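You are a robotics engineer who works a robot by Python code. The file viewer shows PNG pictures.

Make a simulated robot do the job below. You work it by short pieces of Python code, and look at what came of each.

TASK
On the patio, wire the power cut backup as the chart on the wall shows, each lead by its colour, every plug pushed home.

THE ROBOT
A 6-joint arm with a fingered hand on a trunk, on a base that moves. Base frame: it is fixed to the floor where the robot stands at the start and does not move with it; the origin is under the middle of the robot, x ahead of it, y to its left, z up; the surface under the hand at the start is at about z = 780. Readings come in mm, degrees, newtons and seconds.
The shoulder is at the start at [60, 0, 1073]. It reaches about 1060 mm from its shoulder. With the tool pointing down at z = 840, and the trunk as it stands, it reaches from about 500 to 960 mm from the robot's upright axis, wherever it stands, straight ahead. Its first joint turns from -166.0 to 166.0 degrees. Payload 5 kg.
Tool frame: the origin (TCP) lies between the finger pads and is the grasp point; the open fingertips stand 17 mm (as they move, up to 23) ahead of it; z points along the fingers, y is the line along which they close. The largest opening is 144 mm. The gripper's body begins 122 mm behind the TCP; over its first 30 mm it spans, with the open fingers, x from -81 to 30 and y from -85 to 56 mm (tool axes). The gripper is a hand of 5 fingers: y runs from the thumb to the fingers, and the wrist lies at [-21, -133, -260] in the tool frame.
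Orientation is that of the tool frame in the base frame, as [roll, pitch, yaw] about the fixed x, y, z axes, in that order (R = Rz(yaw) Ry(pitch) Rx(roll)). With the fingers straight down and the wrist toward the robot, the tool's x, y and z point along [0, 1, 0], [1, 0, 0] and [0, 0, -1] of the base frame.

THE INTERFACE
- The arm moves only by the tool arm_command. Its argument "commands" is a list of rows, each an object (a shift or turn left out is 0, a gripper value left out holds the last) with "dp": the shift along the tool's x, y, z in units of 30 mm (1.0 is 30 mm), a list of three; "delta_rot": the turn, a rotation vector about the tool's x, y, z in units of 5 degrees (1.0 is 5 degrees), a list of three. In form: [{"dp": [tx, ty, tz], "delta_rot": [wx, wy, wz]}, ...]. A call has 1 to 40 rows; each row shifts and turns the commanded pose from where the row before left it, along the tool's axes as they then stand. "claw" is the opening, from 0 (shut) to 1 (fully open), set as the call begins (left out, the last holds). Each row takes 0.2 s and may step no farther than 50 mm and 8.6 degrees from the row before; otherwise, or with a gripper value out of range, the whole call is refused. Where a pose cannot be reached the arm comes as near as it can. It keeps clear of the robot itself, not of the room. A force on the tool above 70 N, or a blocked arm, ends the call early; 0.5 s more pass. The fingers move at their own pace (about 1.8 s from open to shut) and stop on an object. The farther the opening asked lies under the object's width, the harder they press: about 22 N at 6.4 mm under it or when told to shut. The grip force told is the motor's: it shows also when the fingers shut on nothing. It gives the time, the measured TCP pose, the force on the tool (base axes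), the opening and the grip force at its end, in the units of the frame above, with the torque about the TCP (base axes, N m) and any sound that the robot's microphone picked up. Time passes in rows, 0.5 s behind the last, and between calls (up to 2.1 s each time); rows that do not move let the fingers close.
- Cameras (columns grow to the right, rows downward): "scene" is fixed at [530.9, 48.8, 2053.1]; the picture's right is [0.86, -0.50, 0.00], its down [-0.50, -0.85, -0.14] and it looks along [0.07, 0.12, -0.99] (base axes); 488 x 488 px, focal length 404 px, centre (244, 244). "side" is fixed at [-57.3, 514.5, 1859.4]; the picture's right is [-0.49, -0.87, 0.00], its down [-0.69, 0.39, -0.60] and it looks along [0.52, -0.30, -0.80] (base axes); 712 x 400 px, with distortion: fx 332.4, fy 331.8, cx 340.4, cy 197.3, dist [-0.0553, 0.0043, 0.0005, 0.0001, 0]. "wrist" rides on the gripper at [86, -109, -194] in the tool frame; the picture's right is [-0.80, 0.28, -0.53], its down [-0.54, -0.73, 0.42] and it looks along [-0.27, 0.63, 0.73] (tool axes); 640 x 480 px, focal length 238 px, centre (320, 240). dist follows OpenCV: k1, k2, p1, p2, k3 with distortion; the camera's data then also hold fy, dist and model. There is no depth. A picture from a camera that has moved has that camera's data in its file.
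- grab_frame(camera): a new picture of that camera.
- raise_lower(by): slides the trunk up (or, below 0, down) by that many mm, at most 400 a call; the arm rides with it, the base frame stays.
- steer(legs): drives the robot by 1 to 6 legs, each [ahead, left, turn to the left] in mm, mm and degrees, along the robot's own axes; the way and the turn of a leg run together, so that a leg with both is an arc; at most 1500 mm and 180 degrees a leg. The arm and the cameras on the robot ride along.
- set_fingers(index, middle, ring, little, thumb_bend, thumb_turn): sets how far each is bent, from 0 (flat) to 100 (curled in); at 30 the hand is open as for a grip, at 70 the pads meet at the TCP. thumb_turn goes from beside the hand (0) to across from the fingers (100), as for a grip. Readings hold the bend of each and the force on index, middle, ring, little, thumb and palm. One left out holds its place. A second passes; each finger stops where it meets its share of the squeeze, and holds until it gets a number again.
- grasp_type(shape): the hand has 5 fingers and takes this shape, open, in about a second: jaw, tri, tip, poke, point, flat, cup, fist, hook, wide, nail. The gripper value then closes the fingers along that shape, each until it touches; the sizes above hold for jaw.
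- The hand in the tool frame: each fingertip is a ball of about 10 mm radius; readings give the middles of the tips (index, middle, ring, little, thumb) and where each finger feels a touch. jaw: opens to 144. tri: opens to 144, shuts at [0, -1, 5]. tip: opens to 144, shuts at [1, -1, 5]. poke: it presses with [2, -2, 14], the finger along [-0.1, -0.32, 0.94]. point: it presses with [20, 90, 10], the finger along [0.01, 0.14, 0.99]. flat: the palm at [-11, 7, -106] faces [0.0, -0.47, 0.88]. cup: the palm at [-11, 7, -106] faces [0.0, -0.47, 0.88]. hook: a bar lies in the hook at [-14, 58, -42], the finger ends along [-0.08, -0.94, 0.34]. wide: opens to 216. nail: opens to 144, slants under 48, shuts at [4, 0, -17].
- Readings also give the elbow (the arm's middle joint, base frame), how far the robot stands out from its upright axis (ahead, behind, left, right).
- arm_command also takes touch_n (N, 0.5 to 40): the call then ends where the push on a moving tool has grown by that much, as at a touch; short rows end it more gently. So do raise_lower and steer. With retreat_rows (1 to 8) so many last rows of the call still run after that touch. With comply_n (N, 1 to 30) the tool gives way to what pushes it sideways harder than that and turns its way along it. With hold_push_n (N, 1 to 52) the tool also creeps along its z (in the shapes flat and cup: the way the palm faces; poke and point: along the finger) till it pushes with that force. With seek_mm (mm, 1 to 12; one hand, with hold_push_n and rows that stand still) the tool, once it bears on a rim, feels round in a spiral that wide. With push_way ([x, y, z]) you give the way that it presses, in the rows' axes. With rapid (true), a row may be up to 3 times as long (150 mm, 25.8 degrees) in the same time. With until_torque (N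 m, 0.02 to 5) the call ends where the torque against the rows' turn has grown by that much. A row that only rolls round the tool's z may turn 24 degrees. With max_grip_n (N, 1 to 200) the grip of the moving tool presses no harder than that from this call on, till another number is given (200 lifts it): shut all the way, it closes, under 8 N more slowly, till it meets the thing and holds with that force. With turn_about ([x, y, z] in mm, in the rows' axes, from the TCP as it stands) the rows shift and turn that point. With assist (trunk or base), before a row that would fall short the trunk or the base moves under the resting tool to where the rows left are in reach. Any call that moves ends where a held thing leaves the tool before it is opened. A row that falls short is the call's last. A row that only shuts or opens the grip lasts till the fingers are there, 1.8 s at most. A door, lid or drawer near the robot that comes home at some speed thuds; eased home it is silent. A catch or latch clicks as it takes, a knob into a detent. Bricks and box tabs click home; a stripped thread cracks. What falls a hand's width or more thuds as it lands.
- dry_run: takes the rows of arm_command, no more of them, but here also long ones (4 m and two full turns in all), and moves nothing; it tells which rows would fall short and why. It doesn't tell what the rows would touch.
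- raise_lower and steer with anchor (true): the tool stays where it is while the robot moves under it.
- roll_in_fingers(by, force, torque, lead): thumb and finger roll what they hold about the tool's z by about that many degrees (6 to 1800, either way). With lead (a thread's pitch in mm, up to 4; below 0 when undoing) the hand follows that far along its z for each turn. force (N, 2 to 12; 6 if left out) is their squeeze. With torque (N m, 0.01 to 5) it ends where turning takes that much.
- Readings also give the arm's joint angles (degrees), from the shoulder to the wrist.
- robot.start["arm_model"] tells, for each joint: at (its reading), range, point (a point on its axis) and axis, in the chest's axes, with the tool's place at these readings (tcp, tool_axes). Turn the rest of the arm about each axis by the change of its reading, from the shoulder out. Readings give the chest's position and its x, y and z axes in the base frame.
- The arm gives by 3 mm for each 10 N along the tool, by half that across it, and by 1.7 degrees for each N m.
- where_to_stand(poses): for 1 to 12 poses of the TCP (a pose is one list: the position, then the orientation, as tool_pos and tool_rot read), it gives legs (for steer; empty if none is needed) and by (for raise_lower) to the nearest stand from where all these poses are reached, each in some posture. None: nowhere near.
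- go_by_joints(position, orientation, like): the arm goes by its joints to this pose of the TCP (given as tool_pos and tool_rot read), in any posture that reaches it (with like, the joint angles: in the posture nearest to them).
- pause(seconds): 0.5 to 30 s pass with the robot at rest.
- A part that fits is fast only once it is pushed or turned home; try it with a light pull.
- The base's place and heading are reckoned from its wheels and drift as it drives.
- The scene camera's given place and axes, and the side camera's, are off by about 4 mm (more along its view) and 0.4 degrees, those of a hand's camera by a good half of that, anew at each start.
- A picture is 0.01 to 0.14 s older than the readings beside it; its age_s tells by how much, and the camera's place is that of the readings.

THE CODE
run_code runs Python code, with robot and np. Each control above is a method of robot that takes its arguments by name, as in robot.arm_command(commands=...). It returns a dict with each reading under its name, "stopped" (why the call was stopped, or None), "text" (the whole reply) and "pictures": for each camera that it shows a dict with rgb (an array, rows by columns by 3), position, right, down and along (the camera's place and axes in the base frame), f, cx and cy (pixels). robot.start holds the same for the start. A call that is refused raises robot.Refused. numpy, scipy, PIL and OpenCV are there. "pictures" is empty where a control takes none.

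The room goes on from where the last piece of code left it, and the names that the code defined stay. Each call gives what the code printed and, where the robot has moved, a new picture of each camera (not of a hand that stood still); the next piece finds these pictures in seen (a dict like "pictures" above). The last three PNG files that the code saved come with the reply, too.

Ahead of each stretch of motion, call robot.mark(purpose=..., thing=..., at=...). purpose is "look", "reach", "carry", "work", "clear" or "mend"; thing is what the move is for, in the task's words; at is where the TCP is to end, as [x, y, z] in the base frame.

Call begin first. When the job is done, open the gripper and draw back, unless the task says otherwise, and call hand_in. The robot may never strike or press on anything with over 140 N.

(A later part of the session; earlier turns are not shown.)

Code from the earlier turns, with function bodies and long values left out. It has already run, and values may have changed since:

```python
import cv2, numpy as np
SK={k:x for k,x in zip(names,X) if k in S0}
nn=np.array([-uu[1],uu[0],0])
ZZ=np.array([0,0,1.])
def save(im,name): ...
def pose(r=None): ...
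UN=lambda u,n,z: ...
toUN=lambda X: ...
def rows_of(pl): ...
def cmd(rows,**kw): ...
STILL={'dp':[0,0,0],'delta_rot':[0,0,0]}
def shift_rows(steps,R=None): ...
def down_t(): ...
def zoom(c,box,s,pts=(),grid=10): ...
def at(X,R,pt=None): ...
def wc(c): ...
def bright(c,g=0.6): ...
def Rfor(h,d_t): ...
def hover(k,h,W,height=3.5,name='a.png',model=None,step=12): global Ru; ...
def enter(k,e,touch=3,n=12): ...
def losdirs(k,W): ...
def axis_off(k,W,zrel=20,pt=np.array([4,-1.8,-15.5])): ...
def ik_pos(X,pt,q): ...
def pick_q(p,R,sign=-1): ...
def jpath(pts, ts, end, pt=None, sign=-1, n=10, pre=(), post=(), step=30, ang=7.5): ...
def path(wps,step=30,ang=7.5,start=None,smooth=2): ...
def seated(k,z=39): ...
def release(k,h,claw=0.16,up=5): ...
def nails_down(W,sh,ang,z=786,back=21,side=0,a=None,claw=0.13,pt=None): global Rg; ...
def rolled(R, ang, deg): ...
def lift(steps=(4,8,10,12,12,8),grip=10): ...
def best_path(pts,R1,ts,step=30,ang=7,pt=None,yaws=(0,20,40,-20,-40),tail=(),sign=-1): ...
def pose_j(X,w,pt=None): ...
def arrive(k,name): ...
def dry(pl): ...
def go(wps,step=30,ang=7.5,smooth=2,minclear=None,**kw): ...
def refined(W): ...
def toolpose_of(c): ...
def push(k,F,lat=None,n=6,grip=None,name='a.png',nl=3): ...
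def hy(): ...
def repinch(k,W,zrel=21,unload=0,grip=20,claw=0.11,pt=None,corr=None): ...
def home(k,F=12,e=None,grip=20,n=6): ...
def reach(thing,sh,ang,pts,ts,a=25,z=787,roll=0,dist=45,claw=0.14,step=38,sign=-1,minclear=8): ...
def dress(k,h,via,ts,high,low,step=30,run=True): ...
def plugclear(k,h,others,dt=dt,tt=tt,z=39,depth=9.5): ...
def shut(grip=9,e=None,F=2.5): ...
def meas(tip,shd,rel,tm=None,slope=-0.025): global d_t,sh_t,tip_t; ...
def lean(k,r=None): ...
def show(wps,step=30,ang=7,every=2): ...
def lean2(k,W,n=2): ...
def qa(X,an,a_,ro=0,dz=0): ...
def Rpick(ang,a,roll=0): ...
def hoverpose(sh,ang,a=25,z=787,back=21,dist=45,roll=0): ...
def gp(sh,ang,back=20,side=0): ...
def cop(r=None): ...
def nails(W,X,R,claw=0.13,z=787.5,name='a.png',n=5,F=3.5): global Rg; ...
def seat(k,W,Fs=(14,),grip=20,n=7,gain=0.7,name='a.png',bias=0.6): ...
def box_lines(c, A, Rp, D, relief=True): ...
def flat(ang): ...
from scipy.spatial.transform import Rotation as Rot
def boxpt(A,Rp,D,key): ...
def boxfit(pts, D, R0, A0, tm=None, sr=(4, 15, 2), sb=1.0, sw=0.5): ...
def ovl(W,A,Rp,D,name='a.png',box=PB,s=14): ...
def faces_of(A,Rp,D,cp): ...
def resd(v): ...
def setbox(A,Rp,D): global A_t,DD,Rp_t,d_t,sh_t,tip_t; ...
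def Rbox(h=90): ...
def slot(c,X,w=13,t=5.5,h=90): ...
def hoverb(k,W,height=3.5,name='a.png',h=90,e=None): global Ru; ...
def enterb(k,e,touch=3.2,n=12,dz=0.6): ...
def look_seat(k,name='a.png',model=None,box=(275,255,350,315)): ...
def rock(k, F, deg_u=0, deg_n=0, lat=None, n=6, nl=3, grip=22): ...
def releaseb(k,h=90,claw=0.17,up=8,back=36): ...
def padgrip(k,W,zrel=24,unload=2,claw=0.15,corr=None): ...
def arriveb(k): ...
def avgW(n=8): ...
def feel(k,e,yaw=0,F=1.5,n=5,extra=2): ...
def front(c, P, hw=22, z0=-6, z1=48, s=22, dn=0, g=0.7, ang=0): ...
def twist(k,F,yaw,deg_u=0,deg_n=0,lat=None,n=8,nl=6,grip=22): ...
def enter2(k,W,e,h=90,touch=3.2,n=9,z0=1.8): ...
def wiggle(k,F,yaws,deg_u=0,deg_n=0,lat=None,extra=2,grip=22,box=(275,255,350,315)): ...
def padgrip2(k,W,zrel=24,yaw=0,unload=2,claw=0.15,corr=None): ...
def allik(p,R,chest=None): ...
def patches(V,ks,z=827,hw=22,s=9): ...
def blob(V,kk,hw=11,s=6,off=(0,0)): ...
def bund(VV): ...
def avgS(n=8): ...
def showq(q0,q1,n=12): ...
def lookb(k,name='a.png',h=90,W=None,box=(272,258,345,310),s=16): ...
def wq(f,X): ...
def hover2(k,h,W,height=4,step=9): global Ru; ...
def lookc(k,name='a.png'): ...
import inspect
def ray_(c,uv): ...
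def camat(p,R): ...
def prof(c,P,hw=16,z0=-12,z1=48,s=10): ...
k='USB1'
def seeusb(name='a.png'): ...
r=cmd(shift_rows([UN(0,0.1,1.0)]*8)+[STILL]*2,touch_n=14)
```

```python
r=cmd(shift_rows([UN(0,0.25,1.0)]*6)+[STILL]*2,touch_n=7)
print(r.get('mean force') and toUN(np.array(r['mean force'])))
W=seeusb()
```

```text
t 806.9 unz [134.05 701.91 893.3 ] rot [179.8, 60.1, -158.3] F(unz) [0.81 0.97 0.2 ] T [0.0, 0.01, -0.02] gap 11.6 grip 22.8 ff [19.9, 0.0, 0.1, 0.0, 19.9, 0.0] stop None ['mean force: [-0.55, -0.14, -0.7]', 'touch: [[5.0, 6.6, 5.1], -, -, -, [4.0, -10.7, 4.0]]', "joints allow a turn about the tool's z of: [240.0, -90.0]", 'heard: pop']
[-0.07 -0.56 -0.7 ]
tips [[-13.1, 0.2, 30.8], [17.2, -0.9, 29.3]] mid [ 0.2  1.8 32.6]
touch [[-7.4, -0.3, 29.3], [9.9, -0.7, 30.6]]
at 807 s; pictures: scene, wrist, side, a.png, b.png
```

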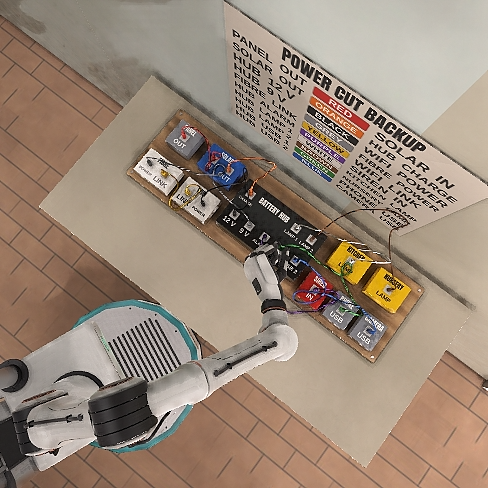

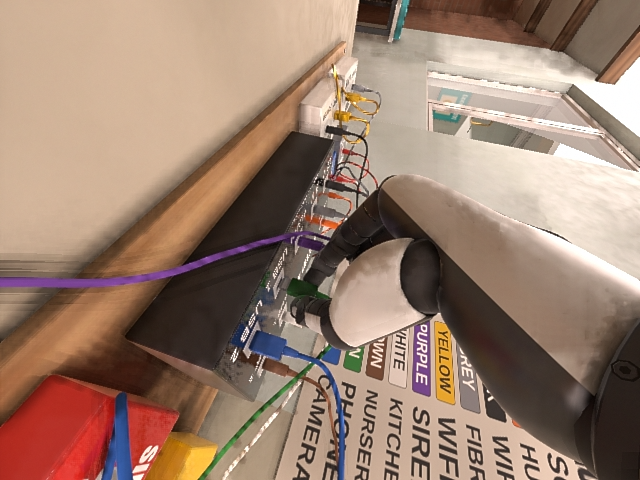

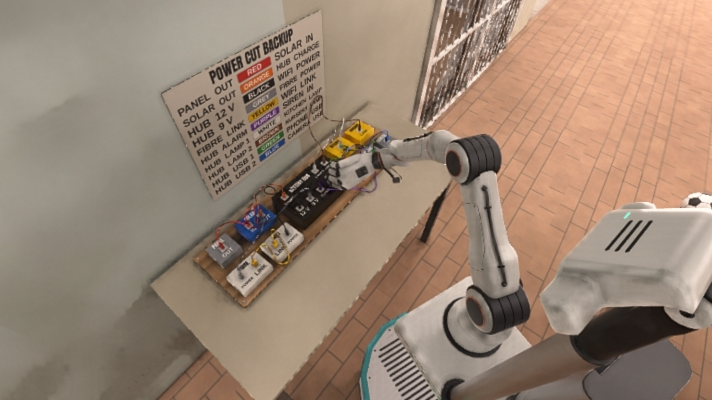

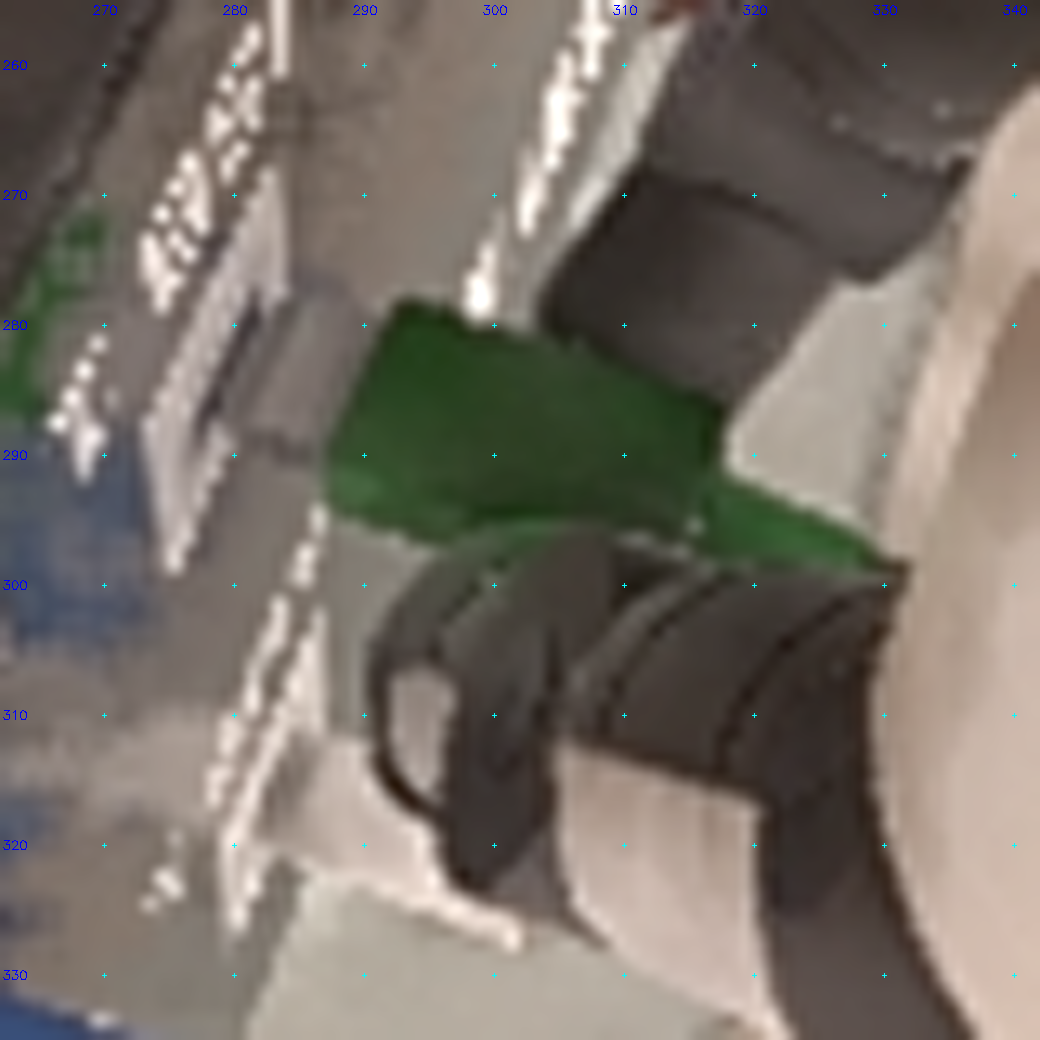

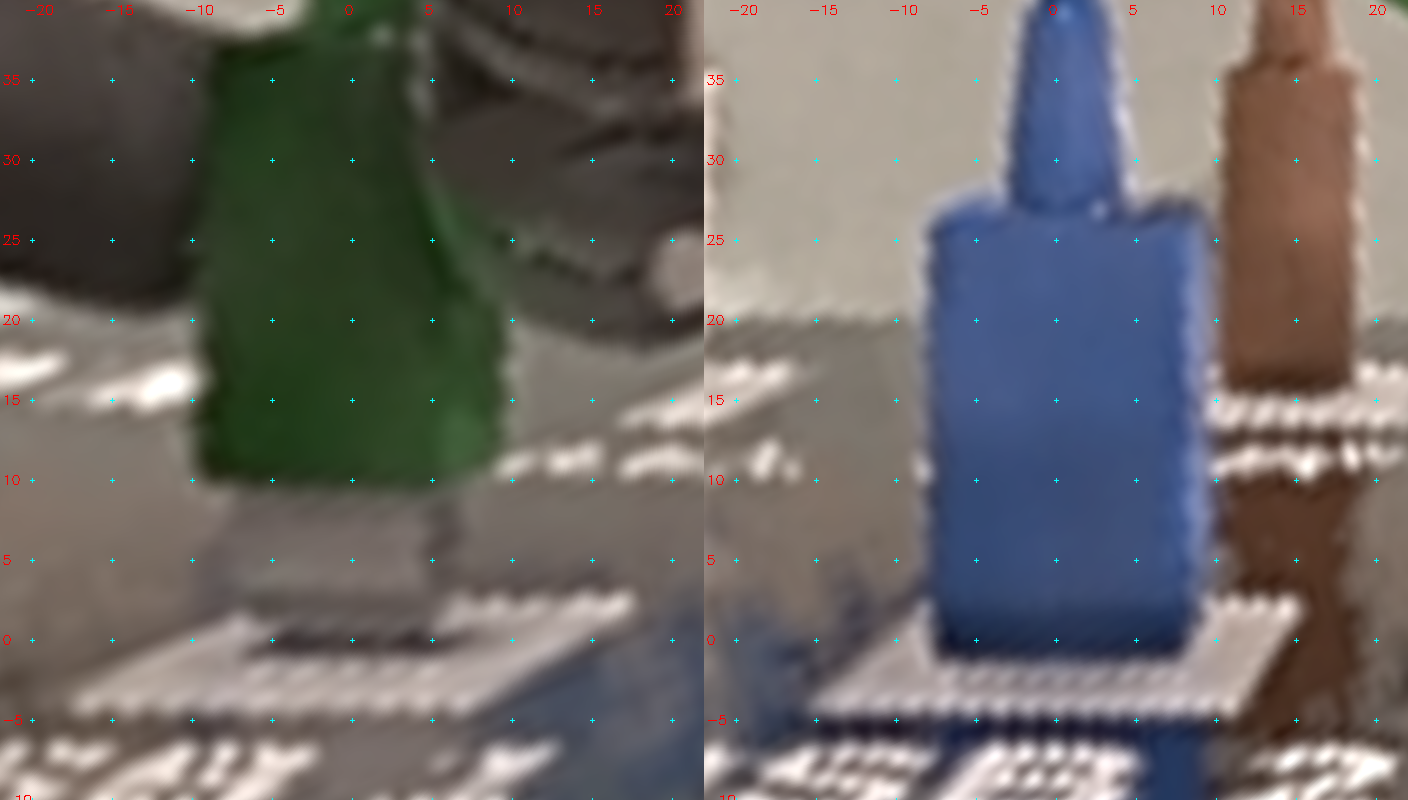

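```python
robot.mark(purpose='mend',thing='green plug back into HUB USB 1',at=(pose()[0]-14*ZZ).round().tolist())
r=cmd(shift_rows([UN(0.9,0.1,-0.4),UN(0.1,0,-1.0)]+[-1.2*ZZ]*6),touch_n=4.5)
W=seeusb()
```

```text
t 809.0 unz [134.34 702.65 890.2 ] rot [179.6, 60.1, -158.5] F(unz) [-0.71 -0.15  1.7 ] T [-0.01, 0.02, 0.02] gap 11.5 grip 22.3 ff [20.6, 0.0, 0.1, 0.1, 20.5, 0.1] stop stopped in row 8: the force on the tool changed by as much as was asked; the commanded pose now lies on the row's line, as far along as the tool got ['touch: [[3.6, 5.8, 4.9], -, -, -, [2.9, -10.1, 3.5]]', "joints allow a turn about the tool's z of: [230.0, -90.0]", "stopped in row 8: the force on the tool changed by as much as was asked; the commanded pose now lies on the row's line, as far along as the tool got"]
tips [[-11.9, 0.4, 27.5], [17.6, 0.5, 28.2]] mid [ 1.4  2.  29.3]
touch [[-5.4, 0.5, 27.2], [10.5, -0.4, 28.5]]
at 809 s; pictures: scene, wrist, side, a.png, b.png
```

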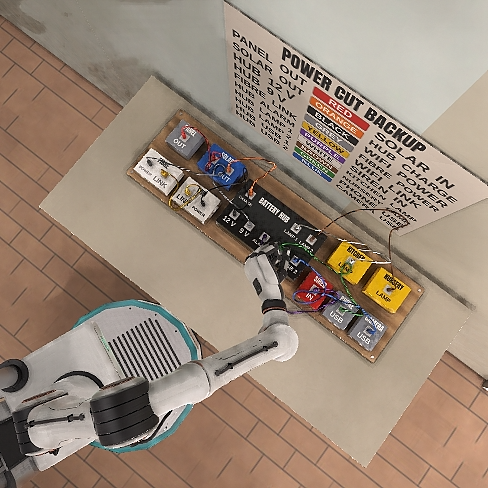

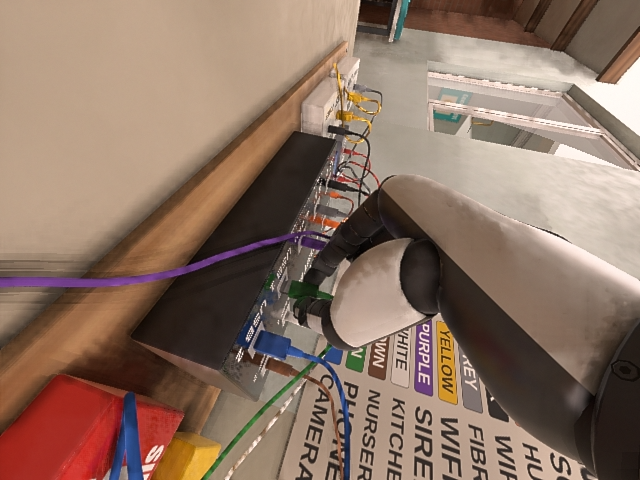

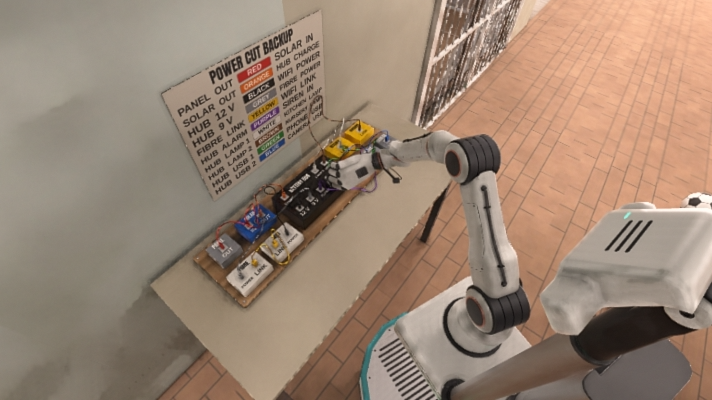

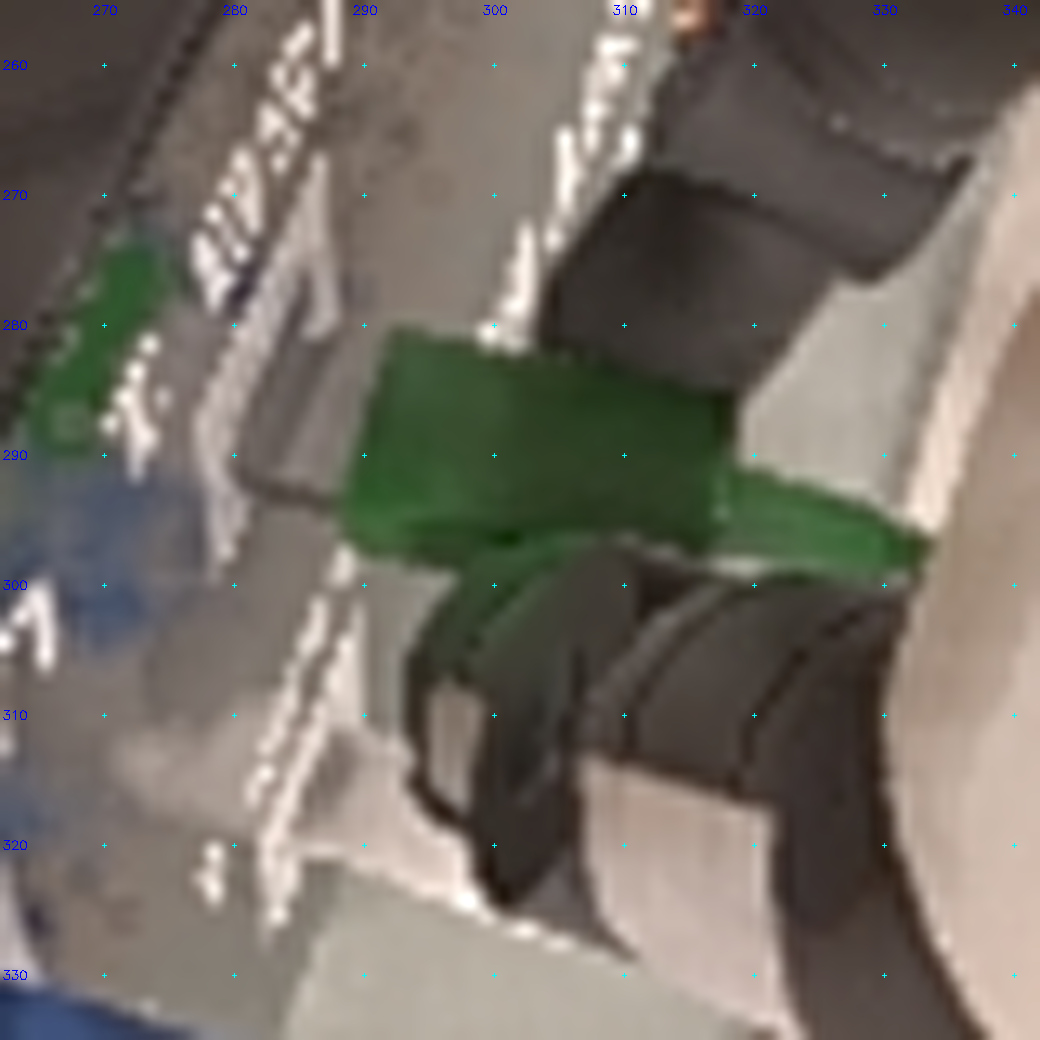

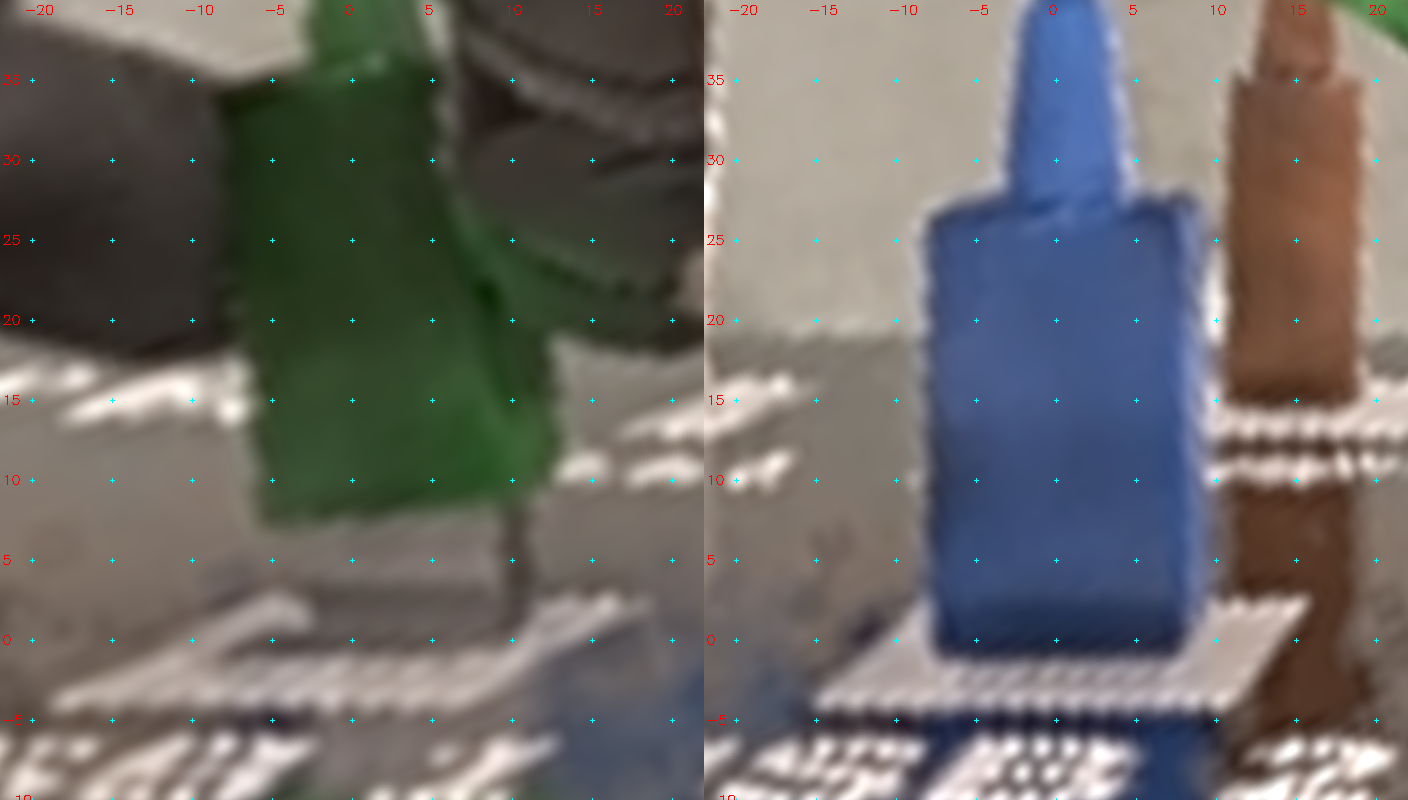

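```python
c=wc(W)
save(front(c,SK[k],hw=20,z0=-8,z1=22,s=36,g=0.8),'a.png')
save(zoom(bright(W,.8),(272,262,302,304),26),'b.png')
print(toUN(SK[k]-c['position']))
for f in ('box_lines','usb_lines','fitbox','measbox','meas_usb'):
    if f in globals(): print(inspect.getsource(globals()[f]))
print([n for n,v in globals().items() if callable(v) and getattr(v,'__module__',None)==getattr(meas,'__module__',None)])
```

```text
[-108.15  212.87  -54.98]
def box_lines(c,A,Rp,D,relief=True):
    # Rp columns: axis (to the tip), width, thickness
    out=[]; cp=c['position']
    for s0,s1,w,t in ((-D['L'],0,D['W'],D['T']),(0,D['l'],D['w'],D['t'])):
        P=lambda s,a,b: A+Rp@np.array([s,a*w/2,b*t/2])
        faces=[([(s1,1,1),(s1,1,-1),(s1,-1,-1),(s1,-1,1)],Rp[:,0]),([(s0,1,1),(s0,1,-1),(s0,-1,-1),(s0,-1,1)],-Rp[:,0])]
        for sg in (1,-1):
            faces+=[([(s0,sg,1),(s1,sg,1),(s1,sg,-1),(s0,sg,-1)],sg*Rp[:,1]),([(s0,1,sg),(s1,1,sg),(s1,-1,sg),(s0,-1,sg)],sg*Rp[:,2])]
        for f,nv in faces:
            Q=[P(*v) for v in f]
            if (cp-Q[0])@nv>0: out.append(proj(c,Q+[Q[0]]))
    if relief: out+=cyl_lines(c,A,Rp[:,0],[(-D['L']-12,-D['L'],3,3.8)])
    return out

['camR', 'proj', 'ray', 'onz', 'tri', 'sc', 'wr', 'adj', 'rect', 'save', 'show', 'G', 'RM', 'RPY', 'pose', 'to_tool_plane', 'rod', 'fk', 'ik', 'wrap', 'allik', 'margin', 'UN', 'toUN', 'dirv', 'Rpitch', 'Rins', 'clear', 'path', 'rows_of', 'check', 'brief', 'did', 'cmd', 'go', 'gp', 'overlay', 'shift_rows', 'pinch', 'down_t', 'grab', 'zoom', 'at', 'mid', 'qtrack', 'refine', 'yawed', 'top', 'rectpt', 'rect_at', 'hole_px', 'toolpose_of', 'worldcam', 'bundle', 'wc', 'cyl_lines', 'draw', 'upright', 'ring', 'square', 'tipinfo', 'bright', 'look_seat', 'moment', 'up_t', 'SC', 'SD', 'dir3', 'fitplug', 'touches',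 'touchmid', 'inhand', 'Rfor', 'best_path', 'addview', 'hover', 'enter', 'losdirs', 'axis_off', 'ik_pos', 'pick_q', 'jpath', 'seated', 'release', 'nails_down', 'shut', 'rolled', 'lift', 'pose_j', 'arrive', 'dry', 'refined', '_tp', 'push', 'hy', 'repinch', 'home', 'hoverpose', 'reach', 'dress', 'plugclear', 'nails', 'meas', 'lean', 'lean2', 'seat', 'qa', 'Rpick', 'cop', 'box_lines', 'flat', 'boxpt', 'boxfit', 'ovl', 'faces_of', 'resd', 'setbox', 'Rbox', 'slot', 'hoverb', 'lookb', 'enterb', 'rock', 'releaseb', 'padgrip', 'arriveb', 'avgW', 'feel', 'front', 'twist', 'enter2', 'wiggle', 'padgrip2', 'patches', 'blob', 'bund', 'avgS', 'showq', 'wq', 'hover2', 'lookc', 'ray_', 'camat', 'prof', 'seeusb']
at 809 s; pictures: a.png, b.png
```

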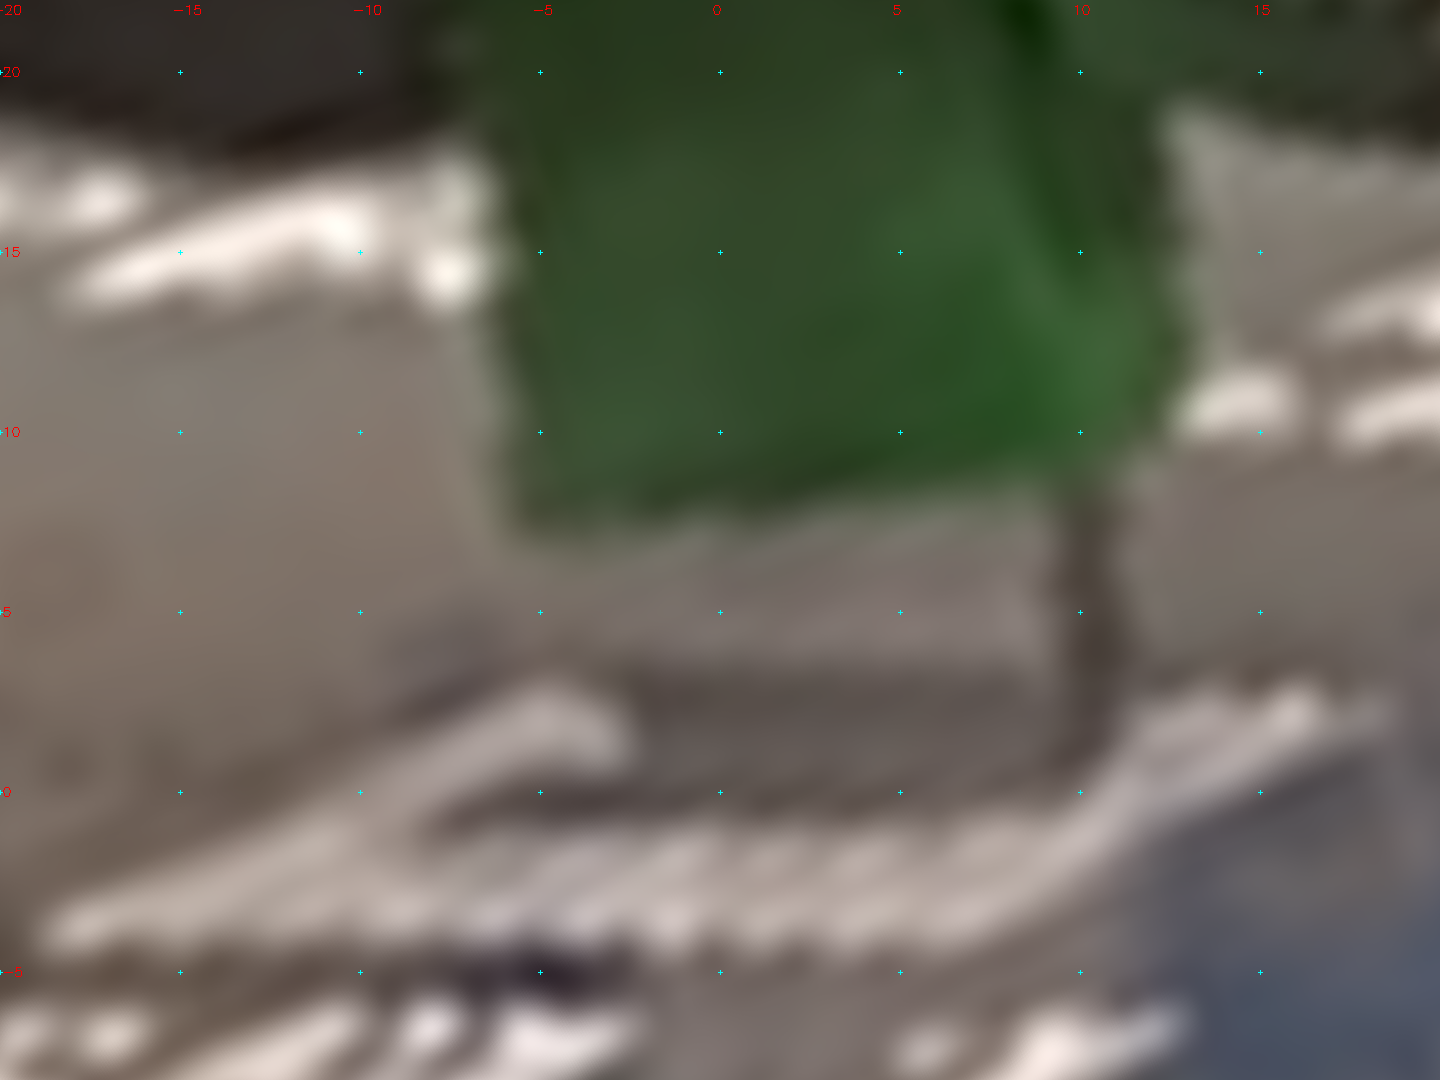

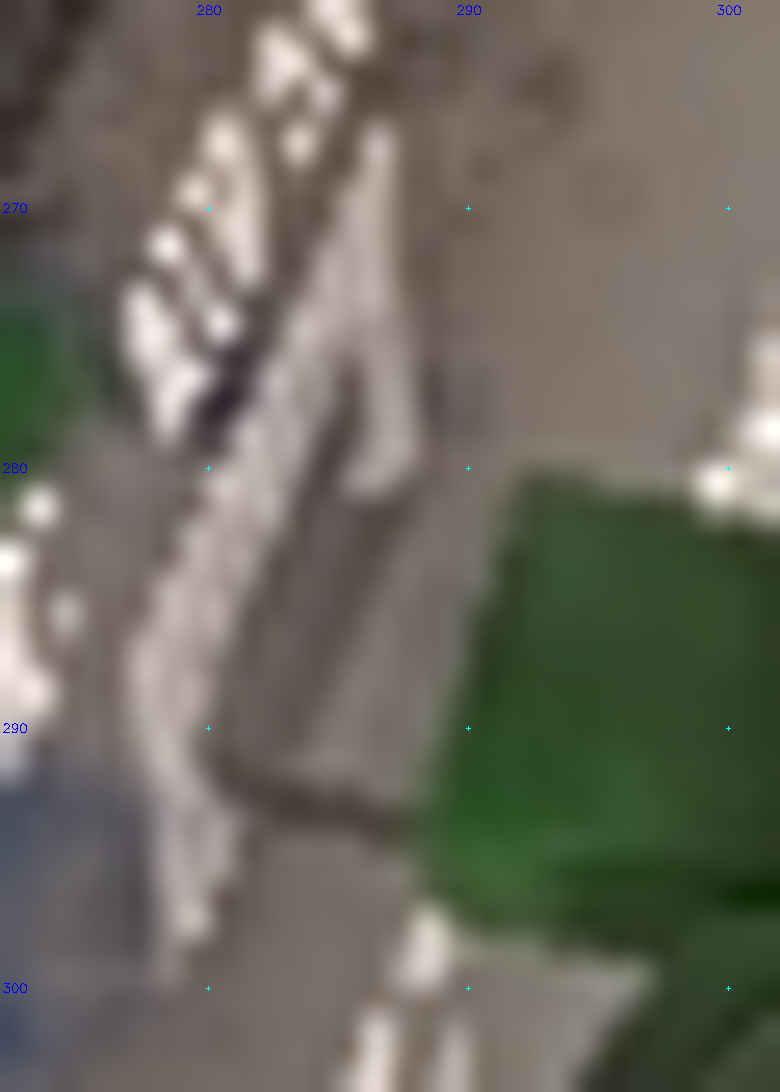

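```python
PT=np.array([3.3,-2.1,4.3])
def nudge(d,rv=np.zeros(3),n=3,extra=[],**kw):
    p,R=toolpose_of(W); X=p+R@PT
    pl=[at(X+d*f,Rot.from_rotvec(np.radians(rv)*f).as_matrix()@R,PT) for f in np.linspace(0,1,n+1)]
    return cmd(rows_of(pl)+extra,**kw)
r=nudge(UN(-1.5,0,3.0),3.0*nn,n=2,extra=[STILL])
W=seeusb(); save(front(wc(W),SK[k],hw=20,z0=-8,z1=40,s=24,g=0.8),'b.png')
```

```text
t 809.9 unz [135.79 703.04 890.7 ] rot [174.1, 59.5, -163.4] F(unz) [ 0.06 -0.13  0.3 ] T [-0.01, -0.01, -0.01] gap 11.5 grip 21.8 ff [20.4, 0.0, 0.0, 0.0, 20.5, 0.0] stop None ['touch: [[4.6, 6.3, 4.9], -, -, -, [3.3, -10.1, 4.3]]', "joints allow a turn about the tool's z of: [220.0, -100.0]"]
tips [[-11.3, 0.8, 29.2], [18.2, 0.8, 28.5]] mid [ 2.1  2.4 30.4]
touch [[-5.4, 0.3, 27.8], [11.1, 0.4, 28.4]]
at 810 s; pictures: scene, wrist, side, a.png, b.png
```

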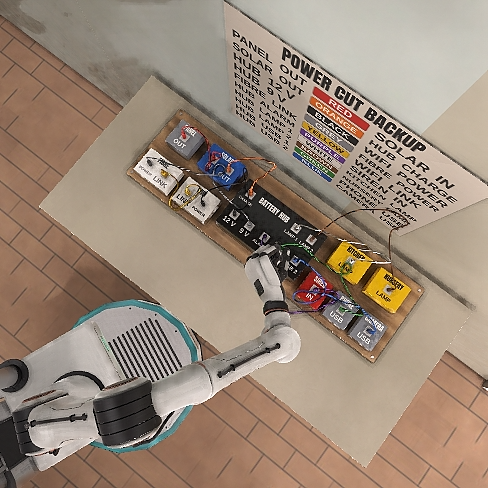

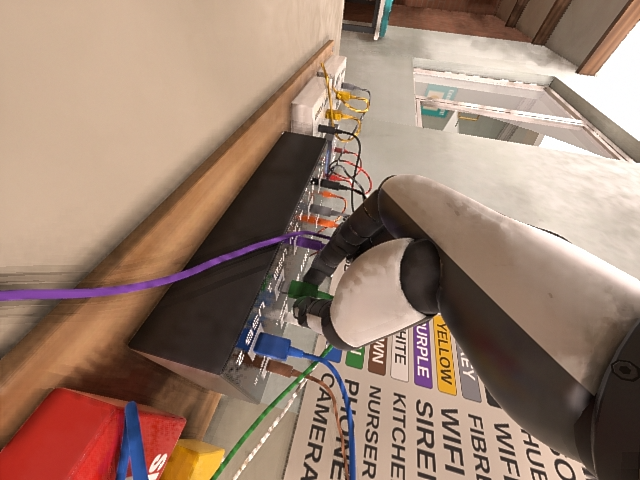

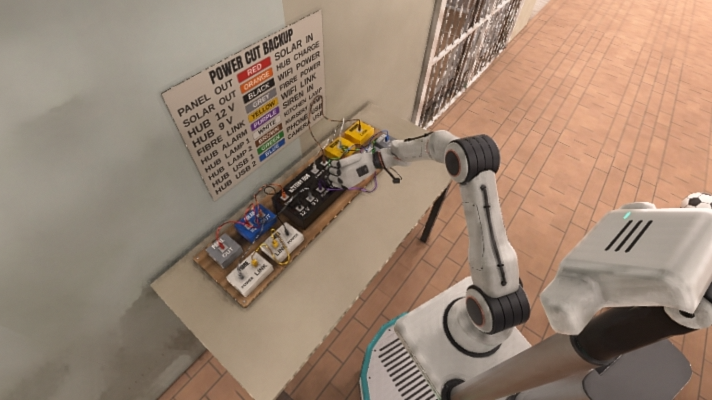

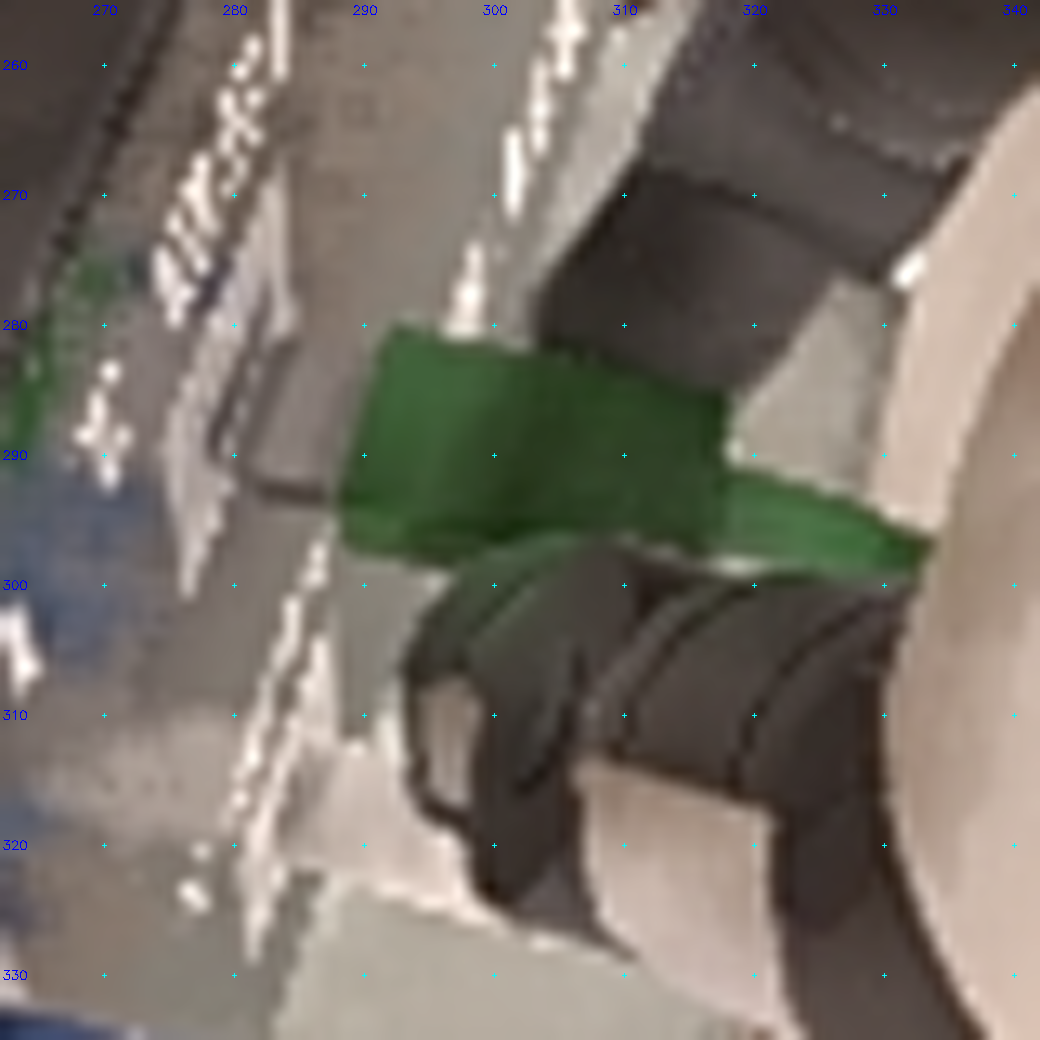

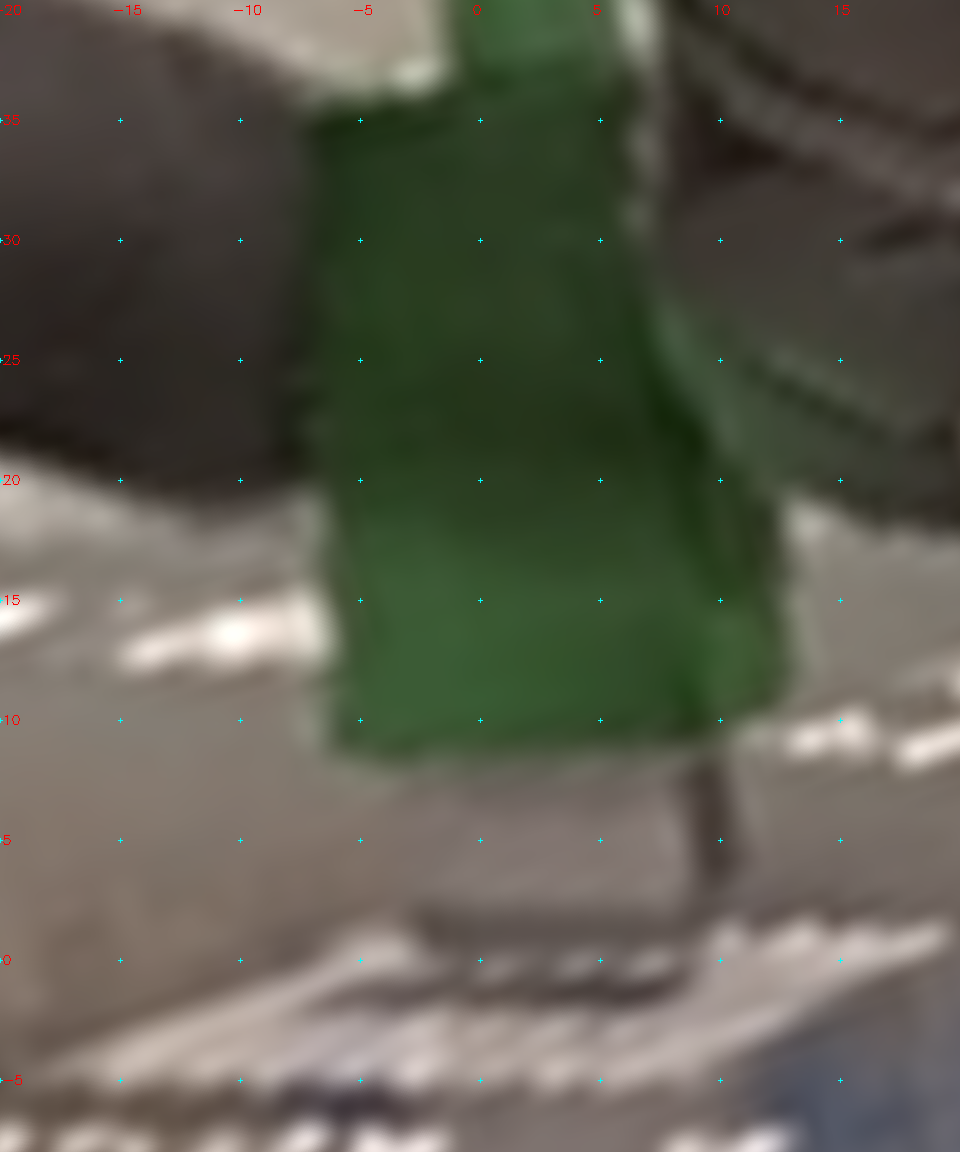

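```python
r=nudge(UN(-1.7,0,-0.5),3.0*nn,n=2,extra=[STILL])
W=seeusb(); save(front(wc(W),SK[k],hw=20,z0=-8,z1=40,s=24,g=0.8),'b.png')
```

```text
t 810.6 unz [132.36 702.25 892.8 ] rot [168.2, 59.3, -168.6] F(unz) [-1.04 -0.45 -0.7 ] T [0.02, -0.02, 0.0] gap 11.5 grip 21.7 ff [20.4, 0.0, 0.0, 0.0, 20.5, 0.1] stop None ['touch: [[3.8, 6.9, 4.8], -, -, -, [3.1, -10.5, 4.0]]', "joints allow a turn about the tool's z of: [210.0, -100.0]"]
tips [[-14.5, 0.7, 30.7], [15.0, 0.6, 28.5]] mid [-1.   2.2 31.2]
touch [[-9.1, 0.4, 29.8], [8.3, 0.1, 29.0]]
at 811 s; pictures: scene, wrist, side, a.png, b.png
```

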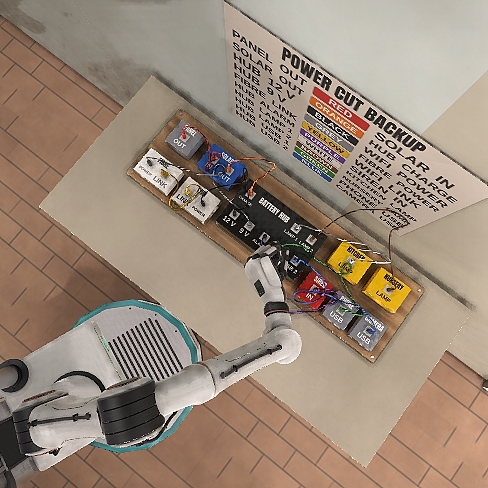

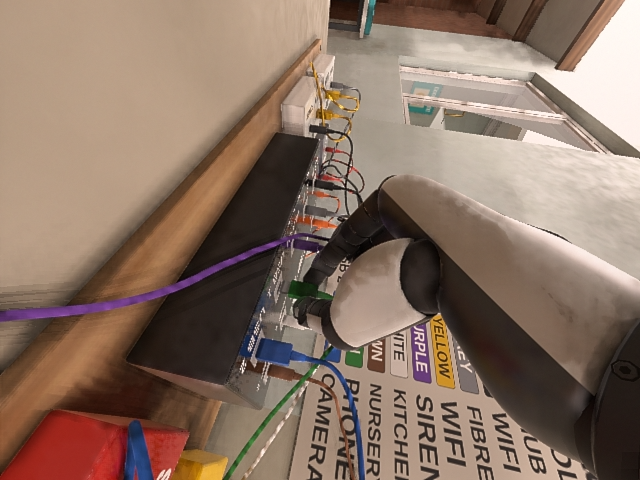

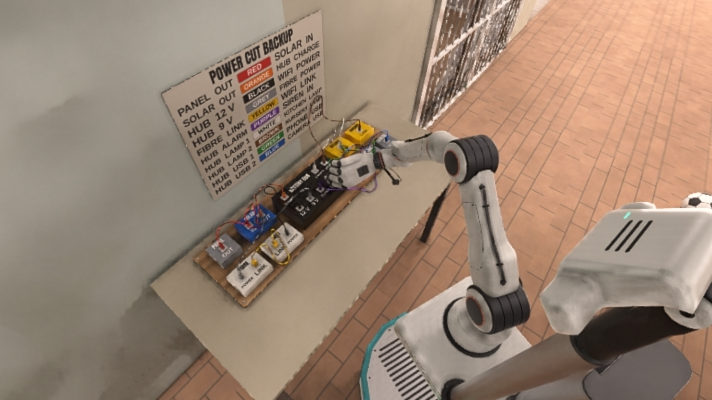

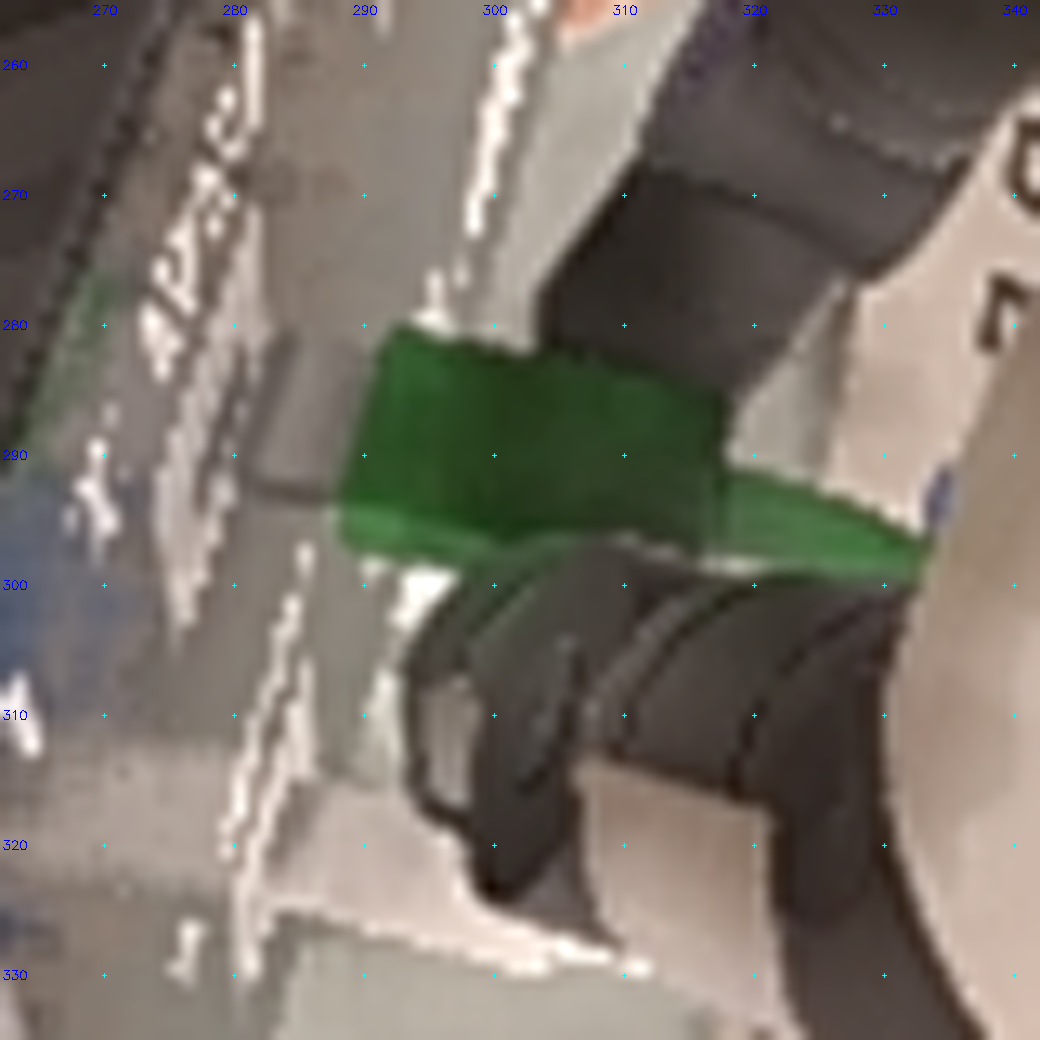

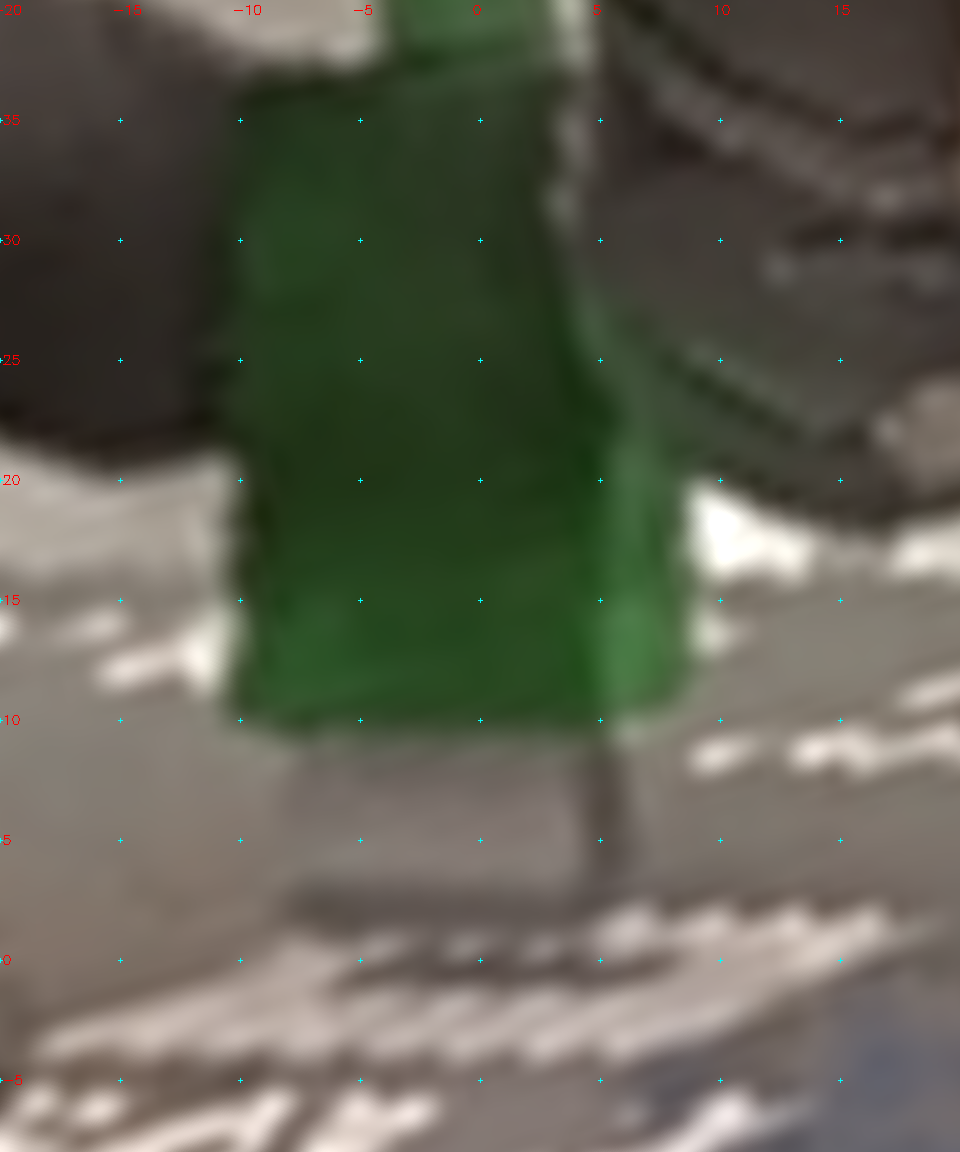

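```python
robot.mark(purpose='work',thing='push green plug home in HUB USB 1',at=(pose()[0]-14*ZZ).round().tolist())
r=cmd(shift_rows([UN(0.7,0,-0.5)]+[-1.0*ZZ]*6),touch_n=2.8)
W=seeusb(); save(front(wc(W),SK[k],hw=20,z0=-8,z1=40,s=24,g=0.8),'b.png')
```

```text
t 812.2 unz [132.54 702.72 890.2 ] rot [168.6, 59.3, -168.1] F(unz) [ 1.5  -0.28  0.5 ] T [0.0, 0.0, -0.01] gap 11.4 grip 22.5 ff [19.2, 0.0, 0.1, 0.1, 20.4, 0.1] stop stopped in row 6: the force on the tool changed by as much as was asked; the commanded pose now lies on the row's line, as far along as the tool got ['touch: [[3.2, 6.3, 4.8], -, -, -, [2.8, -10.3, 3.0]]', "joints allow a turn about the tool's z of: [210.0, -100.0]", "stopped in row 6: the force on the tool changed by as much as was asked; the commanded pose now lies on the row's line, as far along as the tool got"]
tips [[-14.5, 1.0, 29.5], [15.6, 0.5, 27.3]] mid [-1.1  2.6 30.1]
touch [[-8.6, 1.1, 29.1], [8.1, -0.3, 28.7]]
at 812 s; pictures: scene, wrist, side, a.png, b.png
```

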